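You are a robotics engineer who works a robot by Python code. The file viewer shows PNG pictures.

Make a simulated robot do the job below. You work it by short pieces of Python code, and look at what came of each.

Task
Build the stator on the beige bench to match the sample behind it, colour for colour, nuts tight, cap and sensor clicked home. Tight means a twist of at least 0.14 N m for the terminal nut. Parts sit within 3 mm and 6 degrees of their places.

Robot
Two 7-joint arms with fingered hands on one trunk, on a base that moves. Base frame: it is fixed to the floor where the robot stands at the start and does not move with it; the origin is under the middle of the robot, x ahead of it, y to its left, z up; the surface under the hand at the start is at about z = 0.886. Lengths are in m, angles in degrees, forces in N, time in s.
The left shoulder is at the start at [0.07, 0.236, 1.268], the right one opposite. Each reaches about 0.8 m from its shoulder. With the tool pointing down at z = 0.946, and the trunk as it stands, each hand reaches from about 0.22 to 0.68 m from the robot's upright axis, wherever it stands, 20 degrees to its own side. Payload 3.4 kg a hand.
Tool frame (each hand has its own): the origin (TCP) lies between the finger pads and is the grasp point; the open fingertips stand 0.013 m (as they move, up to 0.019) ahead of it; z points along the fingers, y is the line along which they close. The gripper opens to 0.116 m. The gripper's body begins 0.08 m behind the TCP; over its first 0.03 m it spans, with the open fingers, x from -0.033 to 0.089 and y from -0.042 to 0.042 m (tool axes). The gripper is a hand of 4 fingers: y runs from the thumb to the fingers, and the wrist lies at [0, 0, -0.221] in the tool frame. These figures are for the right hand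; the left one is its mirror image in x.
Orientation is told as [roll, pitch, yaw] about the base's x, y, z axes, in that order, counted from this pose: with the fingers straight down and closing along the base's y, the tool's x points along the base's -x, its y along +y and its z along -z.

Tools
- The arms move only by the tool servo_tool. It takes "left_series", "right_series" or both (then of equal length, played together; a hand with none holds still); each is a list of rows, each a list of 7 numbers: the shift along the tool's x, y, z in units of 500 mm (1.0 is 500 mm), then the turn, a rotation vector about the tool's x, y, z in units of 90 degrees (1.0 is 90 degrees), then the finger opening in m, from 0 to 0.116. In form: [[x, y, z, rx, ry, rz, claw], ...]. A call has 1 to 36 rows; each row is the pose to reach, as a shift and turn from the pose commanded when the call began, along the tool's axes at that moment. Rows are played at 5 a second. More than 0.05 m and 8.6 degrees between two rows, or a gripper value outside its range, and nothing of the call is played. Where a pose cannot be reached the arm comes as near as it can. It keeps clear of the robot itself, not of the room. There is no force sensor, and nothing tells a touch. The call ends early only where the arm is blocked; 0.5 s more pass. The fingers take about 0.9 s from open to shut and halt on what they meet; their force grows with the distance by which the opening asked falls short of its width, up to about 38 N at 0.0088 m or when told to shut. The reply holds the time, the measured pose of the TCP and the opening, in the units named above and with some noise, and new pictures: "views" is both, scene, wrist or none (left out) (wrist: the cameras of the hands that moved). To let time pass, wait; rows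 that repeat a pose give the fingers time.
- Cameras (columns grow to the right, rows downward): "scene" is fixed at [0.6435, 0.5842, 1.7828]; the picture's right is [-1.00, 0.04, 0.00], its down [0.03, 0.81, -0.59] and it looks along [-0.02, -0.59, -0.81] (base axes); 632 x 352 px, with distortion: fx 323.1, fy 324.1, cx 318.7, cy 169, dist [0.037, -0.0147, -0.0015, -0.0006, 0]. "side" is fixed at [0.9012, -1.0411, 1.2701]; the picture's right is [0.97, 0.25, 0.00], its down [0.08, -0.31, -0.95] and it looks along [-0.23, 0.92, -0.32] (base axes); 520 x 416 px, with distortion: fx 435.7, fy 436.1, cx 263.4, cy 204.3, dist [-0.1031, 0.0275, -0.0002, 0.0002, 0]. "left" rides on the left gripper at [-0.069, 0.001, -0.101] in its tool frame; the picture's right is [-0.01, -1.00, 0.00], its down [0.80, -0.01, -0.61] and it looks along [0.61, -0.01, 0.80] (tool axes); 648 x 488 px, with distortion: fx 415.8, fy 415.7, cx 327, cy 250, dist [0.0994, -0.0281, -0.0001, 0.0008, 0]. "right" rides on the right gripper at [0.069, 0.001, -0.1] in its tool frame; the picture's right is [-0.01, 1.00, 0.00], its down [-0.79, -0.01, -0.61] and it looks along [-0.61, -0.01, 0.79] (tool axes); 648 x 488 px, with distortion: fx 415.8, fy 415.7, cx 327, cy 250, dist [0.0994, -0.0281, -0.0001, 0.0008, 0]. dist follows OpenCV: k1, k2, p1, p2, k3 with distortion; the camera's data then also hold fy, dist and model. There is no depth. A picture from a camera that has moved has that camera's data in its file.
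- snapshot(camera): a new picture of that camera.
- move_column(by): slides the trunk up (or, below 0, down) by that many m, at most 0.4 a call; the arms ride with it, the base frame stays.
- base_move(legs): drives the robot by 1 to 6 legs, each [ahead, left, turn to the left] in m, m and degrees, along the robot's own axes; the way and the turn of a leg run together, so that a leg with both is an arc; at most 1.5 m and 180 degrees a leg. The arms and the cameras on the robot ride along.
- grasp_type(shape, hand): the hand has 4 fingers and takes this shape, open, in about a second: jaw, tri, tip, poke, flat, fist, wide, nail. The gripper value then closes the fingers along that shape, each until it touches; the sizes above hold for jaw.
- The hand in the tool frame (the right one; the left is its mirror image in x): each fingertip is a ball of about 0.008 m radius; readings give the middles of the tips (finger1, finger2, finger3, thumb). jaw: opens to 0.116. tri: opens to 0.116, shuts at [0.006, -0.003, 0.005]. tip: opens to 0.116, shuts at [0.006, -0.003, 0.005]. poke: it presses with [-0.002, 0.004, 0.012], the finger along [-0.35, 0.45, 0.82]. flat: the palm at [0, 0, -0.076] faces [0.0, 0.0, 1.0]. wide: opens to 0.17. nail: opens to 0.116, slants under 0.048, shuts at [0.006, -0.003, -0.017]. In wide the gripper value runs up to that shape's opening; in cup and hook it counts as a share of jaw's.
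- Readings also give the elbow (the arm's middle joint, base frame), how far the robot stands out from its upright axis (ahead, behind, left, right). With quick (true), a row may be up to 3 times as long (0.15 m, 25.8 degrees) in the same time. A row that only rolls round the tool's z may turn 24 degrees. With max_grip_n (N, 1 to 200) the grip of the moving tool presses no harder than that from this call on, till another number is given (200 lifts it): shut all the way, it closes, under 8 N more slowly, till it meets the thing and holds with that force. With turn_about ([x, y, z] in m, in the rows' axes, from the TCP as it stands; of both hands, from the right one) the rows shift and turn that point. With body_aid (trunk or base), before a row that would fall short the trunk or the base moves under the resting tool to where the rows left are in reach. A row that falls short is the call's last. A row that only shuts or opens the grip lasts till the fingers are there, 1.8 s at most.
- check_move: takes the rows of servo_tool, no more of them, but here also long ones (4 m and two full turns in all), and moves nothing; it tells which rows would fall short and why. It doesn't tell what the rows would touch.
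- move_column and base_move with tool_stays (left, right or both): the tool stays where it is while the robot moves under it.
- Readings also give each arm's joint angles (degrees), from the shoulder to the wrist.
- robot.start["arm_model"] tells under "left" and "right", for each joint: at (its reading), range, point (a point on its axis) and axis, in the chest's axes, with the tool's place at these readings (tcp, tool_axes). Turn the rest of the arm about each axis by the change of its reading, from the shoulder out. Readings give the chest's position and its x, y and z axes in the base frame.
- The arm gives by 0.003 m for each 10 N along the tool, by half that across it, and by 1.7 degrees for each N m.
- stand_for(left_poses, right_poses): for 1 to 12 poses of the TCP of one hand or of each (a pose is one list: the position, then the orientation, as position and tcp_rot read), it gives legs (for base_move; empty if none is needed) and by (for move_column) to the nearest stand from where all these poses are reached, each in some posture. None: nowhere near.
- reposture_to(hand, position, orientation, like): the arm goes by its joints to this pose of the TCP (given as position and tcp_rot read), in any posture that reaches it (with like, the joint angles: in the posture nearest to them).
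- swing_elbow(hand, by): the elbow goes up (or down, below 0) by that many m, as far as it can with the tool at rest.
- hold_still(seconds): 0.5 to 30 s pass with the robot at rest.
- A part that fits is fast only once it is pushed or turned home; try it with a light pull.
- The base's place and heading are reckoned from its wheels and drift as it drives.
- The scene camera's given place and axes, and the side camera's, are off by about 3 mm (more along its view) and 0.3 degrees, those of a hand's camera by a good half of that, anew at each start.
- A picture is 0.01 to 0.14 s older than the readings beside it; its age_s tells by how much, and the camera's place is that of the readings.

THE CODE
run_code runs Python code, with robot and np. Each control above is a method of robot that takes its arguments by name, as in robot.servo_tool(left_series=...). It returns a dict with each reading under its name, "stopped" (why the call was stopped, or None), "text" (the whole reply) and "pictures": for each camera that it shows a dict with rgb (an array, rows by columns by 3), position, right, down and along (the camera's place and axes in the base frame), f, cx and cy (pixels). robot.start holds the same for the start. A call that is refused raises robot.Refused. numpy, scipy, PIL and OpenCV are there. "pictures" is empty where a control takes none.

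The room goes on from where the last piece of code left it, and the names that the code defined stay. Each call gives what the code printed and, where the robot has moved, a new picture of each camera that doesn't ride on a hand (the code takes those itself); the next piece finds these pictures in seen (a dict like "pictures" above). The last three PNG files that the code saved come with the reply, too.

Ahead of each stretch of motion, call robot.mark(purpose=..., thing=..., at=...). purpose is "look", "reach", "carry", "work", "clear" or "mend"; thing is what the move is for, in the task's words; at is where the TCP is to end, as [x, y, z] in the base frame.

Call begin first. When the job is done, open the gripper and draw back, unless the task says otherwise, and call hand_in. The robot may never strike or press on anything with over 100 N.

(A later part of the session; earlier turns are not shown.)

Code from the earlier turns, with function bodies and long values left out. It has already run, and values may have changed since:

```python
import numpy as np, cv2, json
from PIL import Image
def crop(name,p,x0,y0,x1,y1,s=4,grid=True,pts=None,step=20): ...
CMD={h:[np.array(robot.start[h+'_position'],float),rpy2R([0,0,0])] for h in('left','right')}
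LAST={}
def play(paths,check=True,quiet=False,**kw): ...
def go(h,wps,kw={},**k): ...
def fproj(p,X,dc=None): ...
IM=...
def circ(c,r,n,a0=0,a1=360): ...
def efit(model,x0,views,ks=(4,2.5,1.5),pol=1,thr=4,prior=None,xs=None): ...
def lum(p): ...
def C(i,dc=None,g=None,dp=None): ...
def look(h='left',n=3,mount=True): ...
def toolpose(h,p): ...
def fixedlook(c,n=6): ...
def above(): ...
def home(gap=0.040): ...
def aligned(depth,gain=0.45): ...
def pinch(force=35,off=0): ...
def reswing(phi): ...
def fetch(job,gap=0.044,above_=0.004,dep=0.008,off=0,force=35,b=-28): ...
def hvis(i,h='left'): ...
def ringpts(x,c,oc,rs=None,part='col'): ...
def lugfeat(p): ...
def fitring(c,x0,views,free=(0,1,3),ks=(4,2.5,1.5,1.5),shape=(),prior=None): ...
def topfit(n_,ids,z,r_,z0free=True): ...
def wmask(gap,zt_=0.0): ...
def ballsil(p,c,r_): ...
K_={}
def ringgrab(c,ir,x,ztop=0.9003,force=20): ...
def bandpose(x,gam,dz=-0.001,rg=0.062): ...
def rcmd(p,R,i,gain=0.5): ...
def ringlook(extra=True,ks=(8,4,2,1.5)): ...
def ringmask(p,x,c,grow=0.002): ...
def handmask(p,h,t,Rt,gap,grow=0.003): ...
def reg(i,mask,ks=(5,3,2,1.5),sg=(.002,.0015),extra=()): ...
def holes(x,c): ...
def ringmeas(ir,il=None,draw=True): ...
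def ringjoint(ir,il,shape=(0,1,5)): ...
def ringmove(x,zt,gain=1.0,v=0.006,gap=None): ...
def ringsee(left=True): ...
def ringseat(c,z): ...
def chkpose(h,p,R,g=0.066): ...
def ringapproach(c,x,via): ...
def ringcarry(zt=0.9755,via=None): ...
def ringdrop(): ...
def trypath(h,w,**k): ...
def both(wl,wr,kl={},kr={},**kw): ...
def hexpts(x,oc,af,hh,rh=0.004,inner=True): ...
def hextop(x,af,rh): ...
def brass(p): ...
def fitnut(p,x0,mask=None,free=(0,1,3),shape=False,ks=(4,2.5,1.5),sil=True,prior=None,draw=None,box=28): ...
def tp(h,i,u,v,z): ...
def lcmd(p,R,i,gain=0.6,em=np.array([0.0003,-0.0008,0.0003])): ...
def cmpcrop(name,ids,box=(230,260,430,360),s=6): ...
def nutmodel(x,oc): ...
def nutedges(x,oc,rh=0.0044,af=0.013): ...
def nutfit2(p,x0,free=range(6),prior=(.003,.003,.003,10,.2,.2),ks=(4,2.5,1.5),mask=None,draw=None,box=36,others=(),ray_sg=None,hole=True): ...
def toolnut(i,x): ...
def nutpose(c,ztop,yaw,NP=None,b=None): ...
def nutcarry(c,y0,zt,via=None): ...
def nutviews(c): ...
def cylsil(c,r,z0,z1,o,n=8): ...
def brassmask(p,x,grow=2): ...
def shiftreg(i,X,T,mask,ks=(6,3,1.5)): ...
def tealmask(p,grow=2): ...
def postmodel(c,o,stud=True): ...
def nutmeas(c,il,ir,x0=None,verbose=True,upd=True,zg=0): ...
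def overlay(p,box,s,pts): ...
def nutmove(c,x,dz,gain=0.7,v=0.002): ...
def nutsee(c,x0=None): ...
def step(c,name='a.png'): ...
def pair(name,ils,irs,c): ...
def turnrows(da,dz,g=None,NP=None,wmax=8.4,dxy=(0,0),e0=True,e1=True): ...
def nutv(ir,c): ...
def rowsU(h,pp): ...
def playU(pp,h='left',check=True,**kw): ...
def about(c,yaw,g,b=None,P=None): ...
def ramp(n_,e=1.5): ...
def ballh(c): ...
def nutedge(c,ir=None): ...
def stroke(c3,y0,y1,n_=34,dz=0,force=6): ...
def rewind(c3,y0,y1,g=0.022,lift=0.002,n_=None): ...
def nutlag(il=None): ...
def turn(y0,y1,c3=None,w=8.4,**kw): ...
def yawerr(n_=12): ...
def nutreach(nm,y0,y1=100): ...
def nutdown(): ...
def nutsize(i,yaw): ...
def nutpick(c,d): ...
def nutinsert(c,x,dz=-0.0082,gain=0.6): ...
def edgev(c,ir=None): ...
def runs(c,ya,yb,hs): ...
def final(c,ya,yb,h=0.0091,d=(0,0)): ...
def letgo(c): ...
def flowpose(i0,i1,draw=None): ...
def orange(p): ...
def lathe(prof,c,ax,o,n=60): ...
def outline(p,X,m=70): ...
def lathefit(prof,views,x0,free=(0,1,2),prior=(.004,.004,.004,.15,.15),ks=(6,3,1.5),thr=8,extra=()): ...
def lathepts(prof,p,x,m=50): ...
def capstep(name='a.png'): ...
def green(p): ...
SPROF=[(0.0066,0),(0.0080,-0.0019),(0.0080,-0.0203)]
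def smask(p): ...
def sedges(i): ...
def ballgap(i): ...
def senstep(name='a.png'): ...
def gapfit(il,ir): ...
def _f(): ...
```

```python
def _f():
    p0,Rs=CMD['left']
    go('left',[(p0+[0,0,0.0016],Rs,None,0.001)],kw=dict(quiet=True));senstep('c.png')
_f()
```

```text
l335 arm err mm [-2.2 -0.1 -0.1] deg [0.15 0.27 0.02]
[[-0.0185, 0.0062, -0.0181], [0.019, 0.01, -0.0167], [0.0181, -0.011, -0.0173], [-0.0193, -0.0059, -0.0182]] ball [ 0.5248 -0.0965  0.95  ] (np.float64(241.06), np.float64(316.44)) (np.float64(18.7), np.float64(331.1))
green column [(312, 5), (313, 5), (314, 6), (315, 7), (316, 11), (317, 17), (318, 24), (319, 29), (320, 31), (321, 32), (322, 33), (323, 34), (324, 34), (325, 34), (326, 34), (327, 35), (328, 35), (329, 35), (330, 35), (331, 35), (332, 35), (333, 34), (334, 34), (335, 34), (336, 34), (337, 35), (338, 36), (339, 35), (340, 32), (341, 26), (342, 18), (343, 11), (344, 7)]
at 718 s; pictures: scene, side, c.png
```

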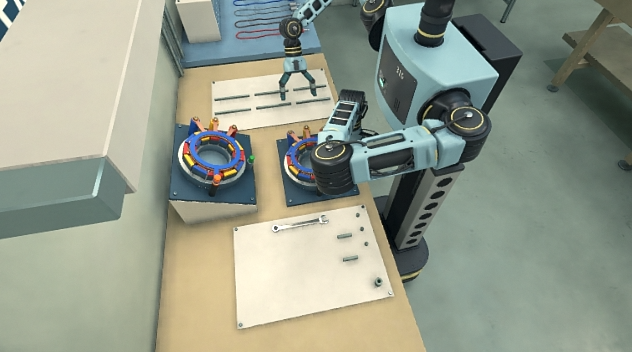

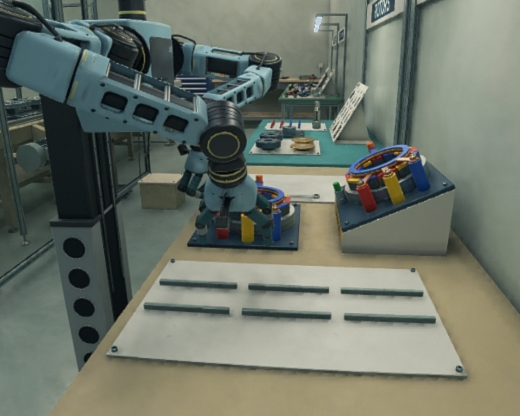

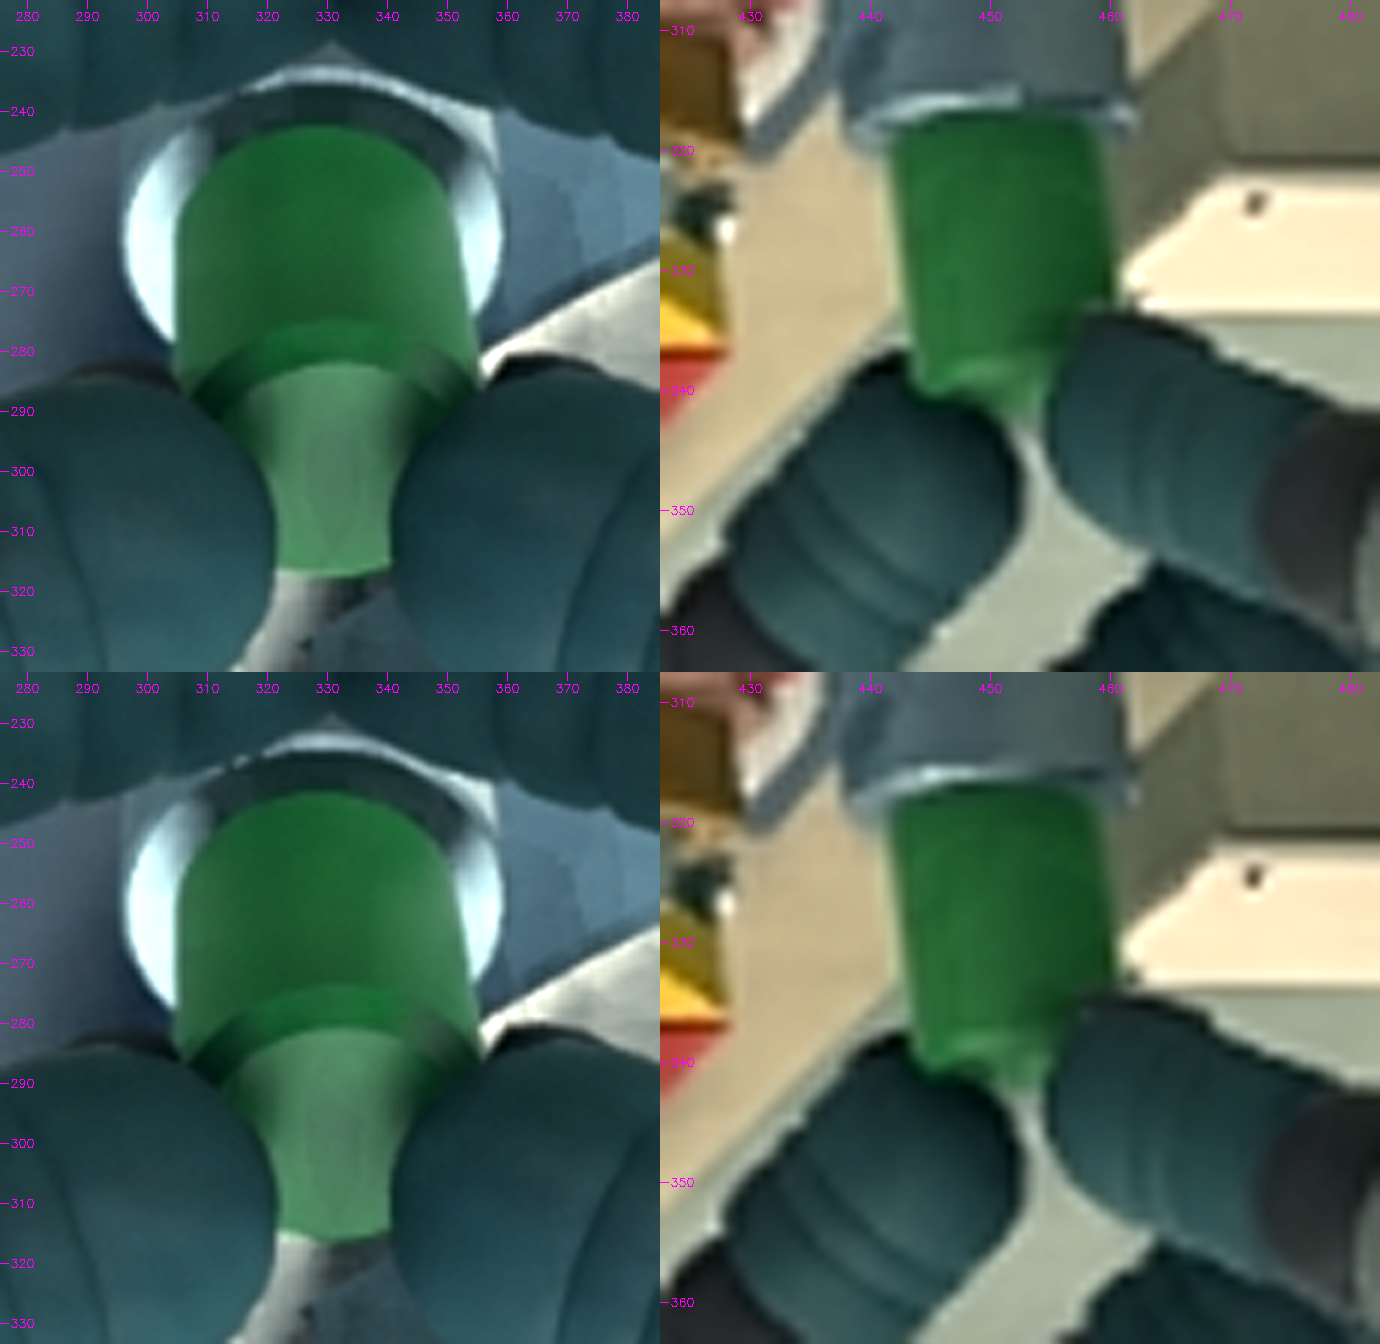

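```python
def _f():
    p0,Rs=CMD['left'];q0,Rr=CMD['right']
    wl=[(p0+[0,0,0.03],Rs,0.03,0.015),([0.545,-0.04,1.03],Rs,0.06,0.035),([0.60,0.13,1.04],Rs,0.08,0.04),([0.56,0.31,1.04],Rs,0.08,0.04)]
    wr=[([0.675,-0.44,1.02],Rr,None,0.03),([0.60,-0.58,1.05],Rr,None,0.03)]
    trypath('left',wl,blend=0.04,ease=2);trypath('right',wr,blend=0.04,ease=2);K_['wl']=wl;K_['wr']=wr
_f()
```

```text
16 every row is in reach
11 every row is in reach
at 718 s; pictures: scene, side
```

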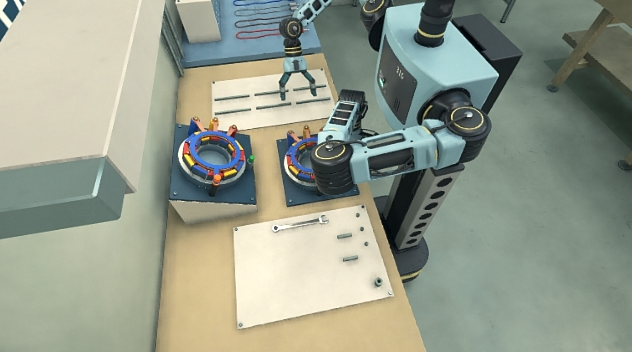

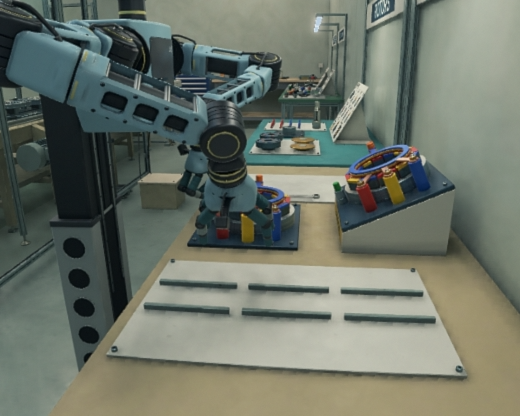

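```python
def _f():
    robot.mark(purpose='clear',thing='sensor',at=[float(v) for v in K_['wl'][-1][0]])
    p0,Rs=CMD['left'];play({'left':[(p0,Rs,0.028)]},check=False,quiet=True)
    ir=look('right',6);il=look('left',4);K_['fin']=(il,ir)
    a,b=both(K_['wl'],K_['wr'],dict(blend=0.04,ease=2),dict(blend=0.04,ease=2));play({'left':a,'right':b},quiet=True);print(LAST['left_fingertips'],LAST['right_fingertips'])
    crop('a.png',C(ir),190,255,490,405,4,grid=False)
    sc=fixedlook('scene',10);crop('b.png',C(sc),165,110,365,215,6,grid=False)
    sd=fixedlook('side',10);crop('c.png',C(sd),175,135,465,260,5,grid=False);K_['fin2']=(sc,sd)
_f()
```

```text
[[-0.0192, 0.0475, 0.0047], [0.0187, 0.048, 0.0054], [0.0184, -0.0482, 0.0044], [-0.0198, -0.0482, 0.0054]] [[0.0193, 0.058, 0.0055], [-0.0194, 0.0579, 0.0054], [-0.0193, -0.0575, 0.0049], [0.0187, -0.058, 0.0044]]
at 723 s; pictures: scene, side, a.png, b.png, c.png
```

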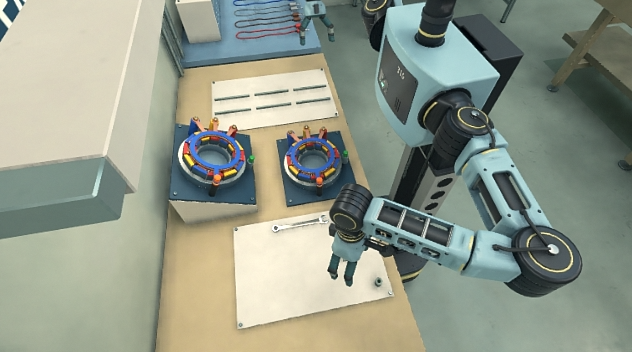

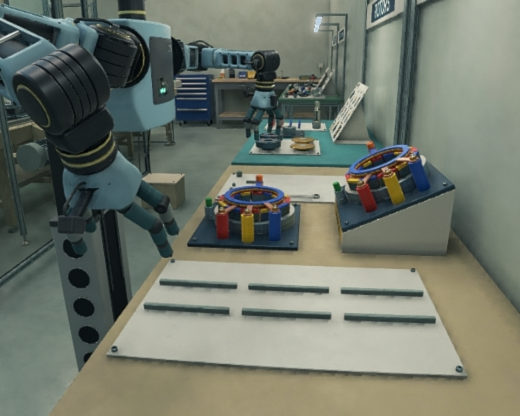

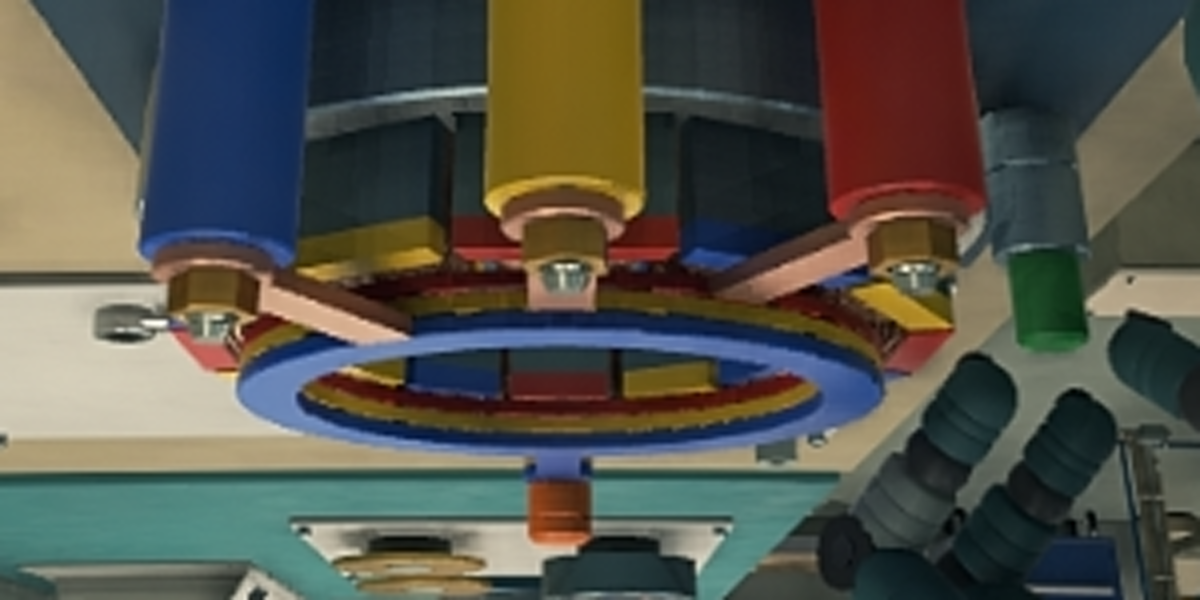

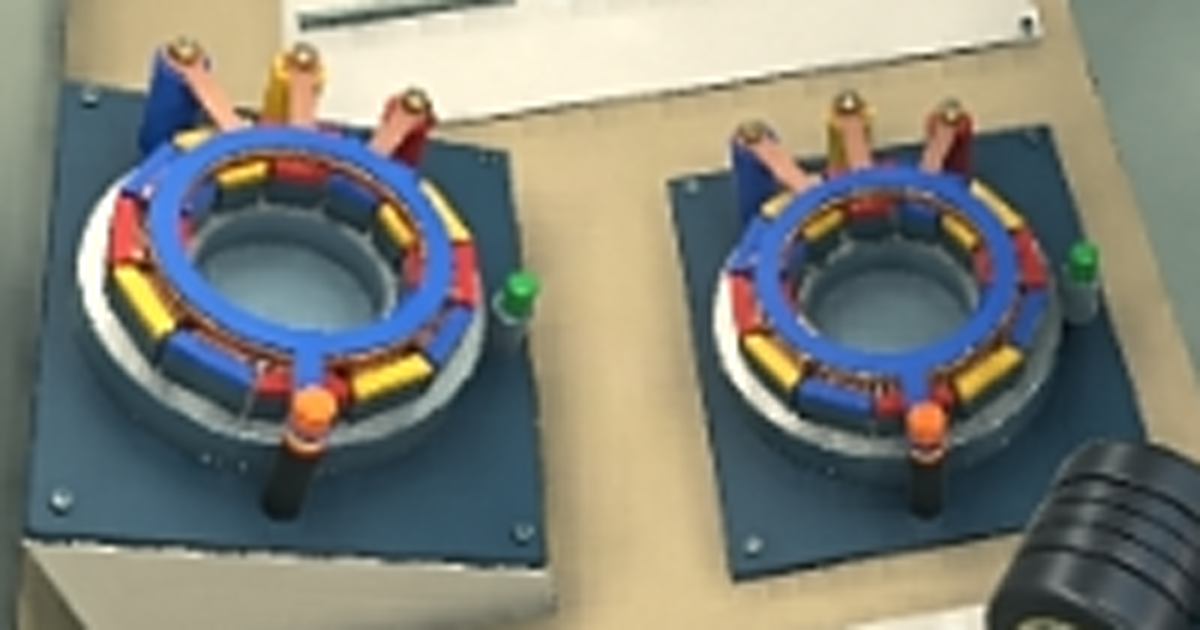

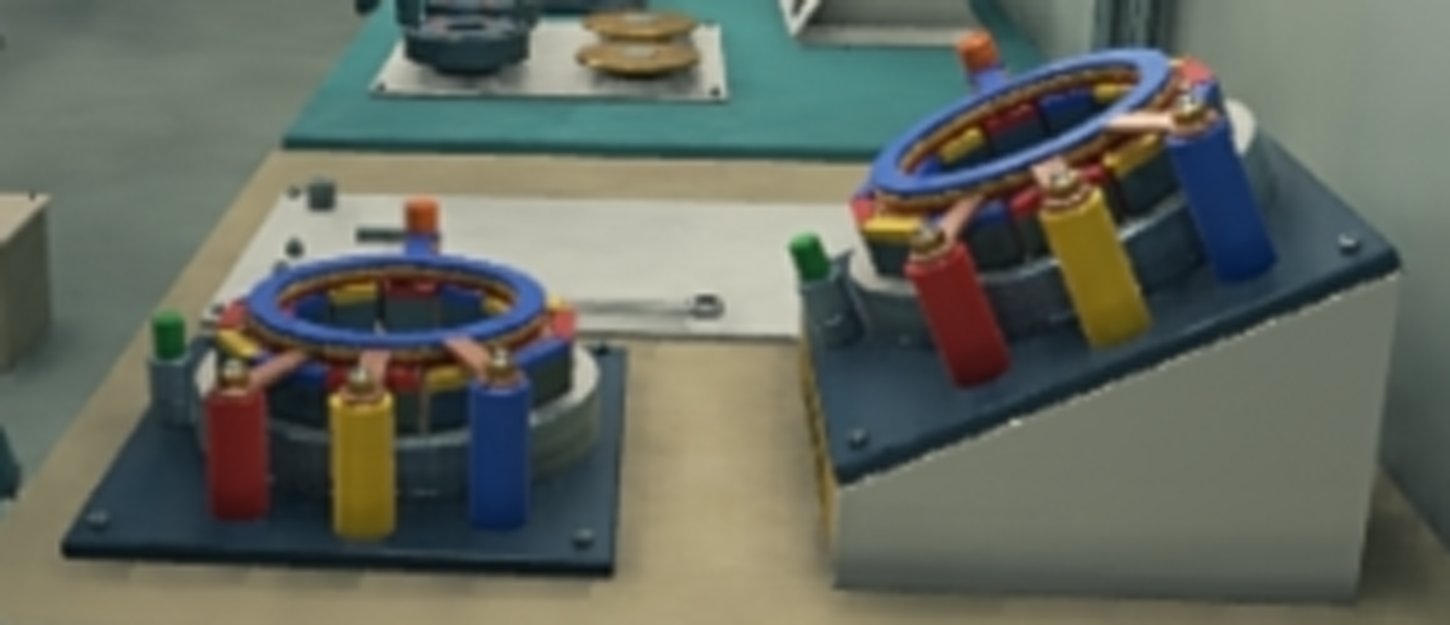

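```python
def _f():
    sc,sd=K_['fin2'];S=robot.start['pictures']
    A=np.vstack([S['scene']['rgb'],C(sc)['rgb']]);Image.fromarray(cv2.resize(A[:,120:470],None,fx=2,fy=2,interpolation=cv2.INTER_CUBIC)).save('a.png')
    Image.fromarray(np.hstack([S['side']['rgb'],C(sd)['rgb']])).save('b.png')
_f()
```

```text
at 723 s; pictures: a.png, b.png
```

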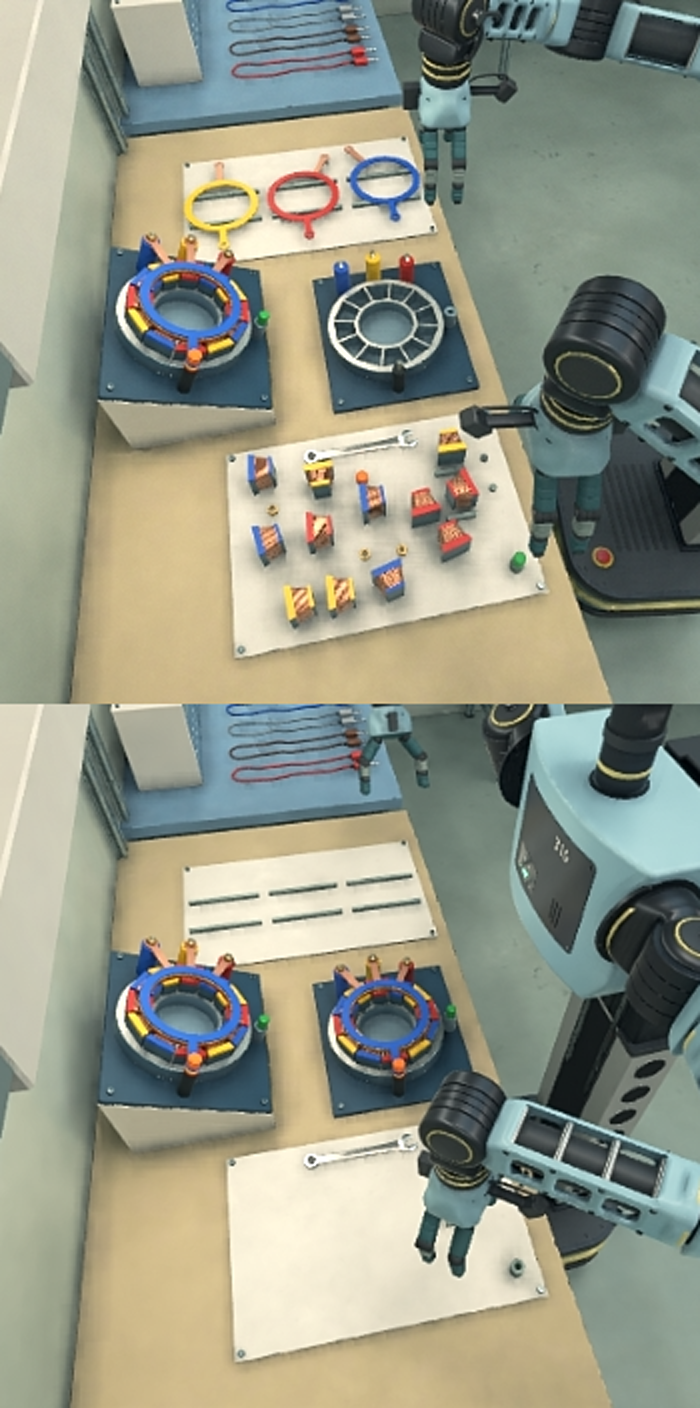

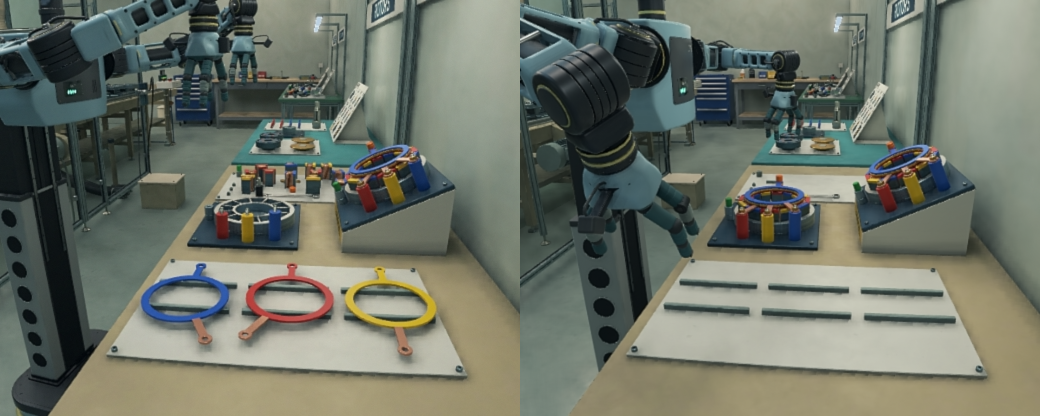

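Request:
hand_in()

```text
Handed in.
```

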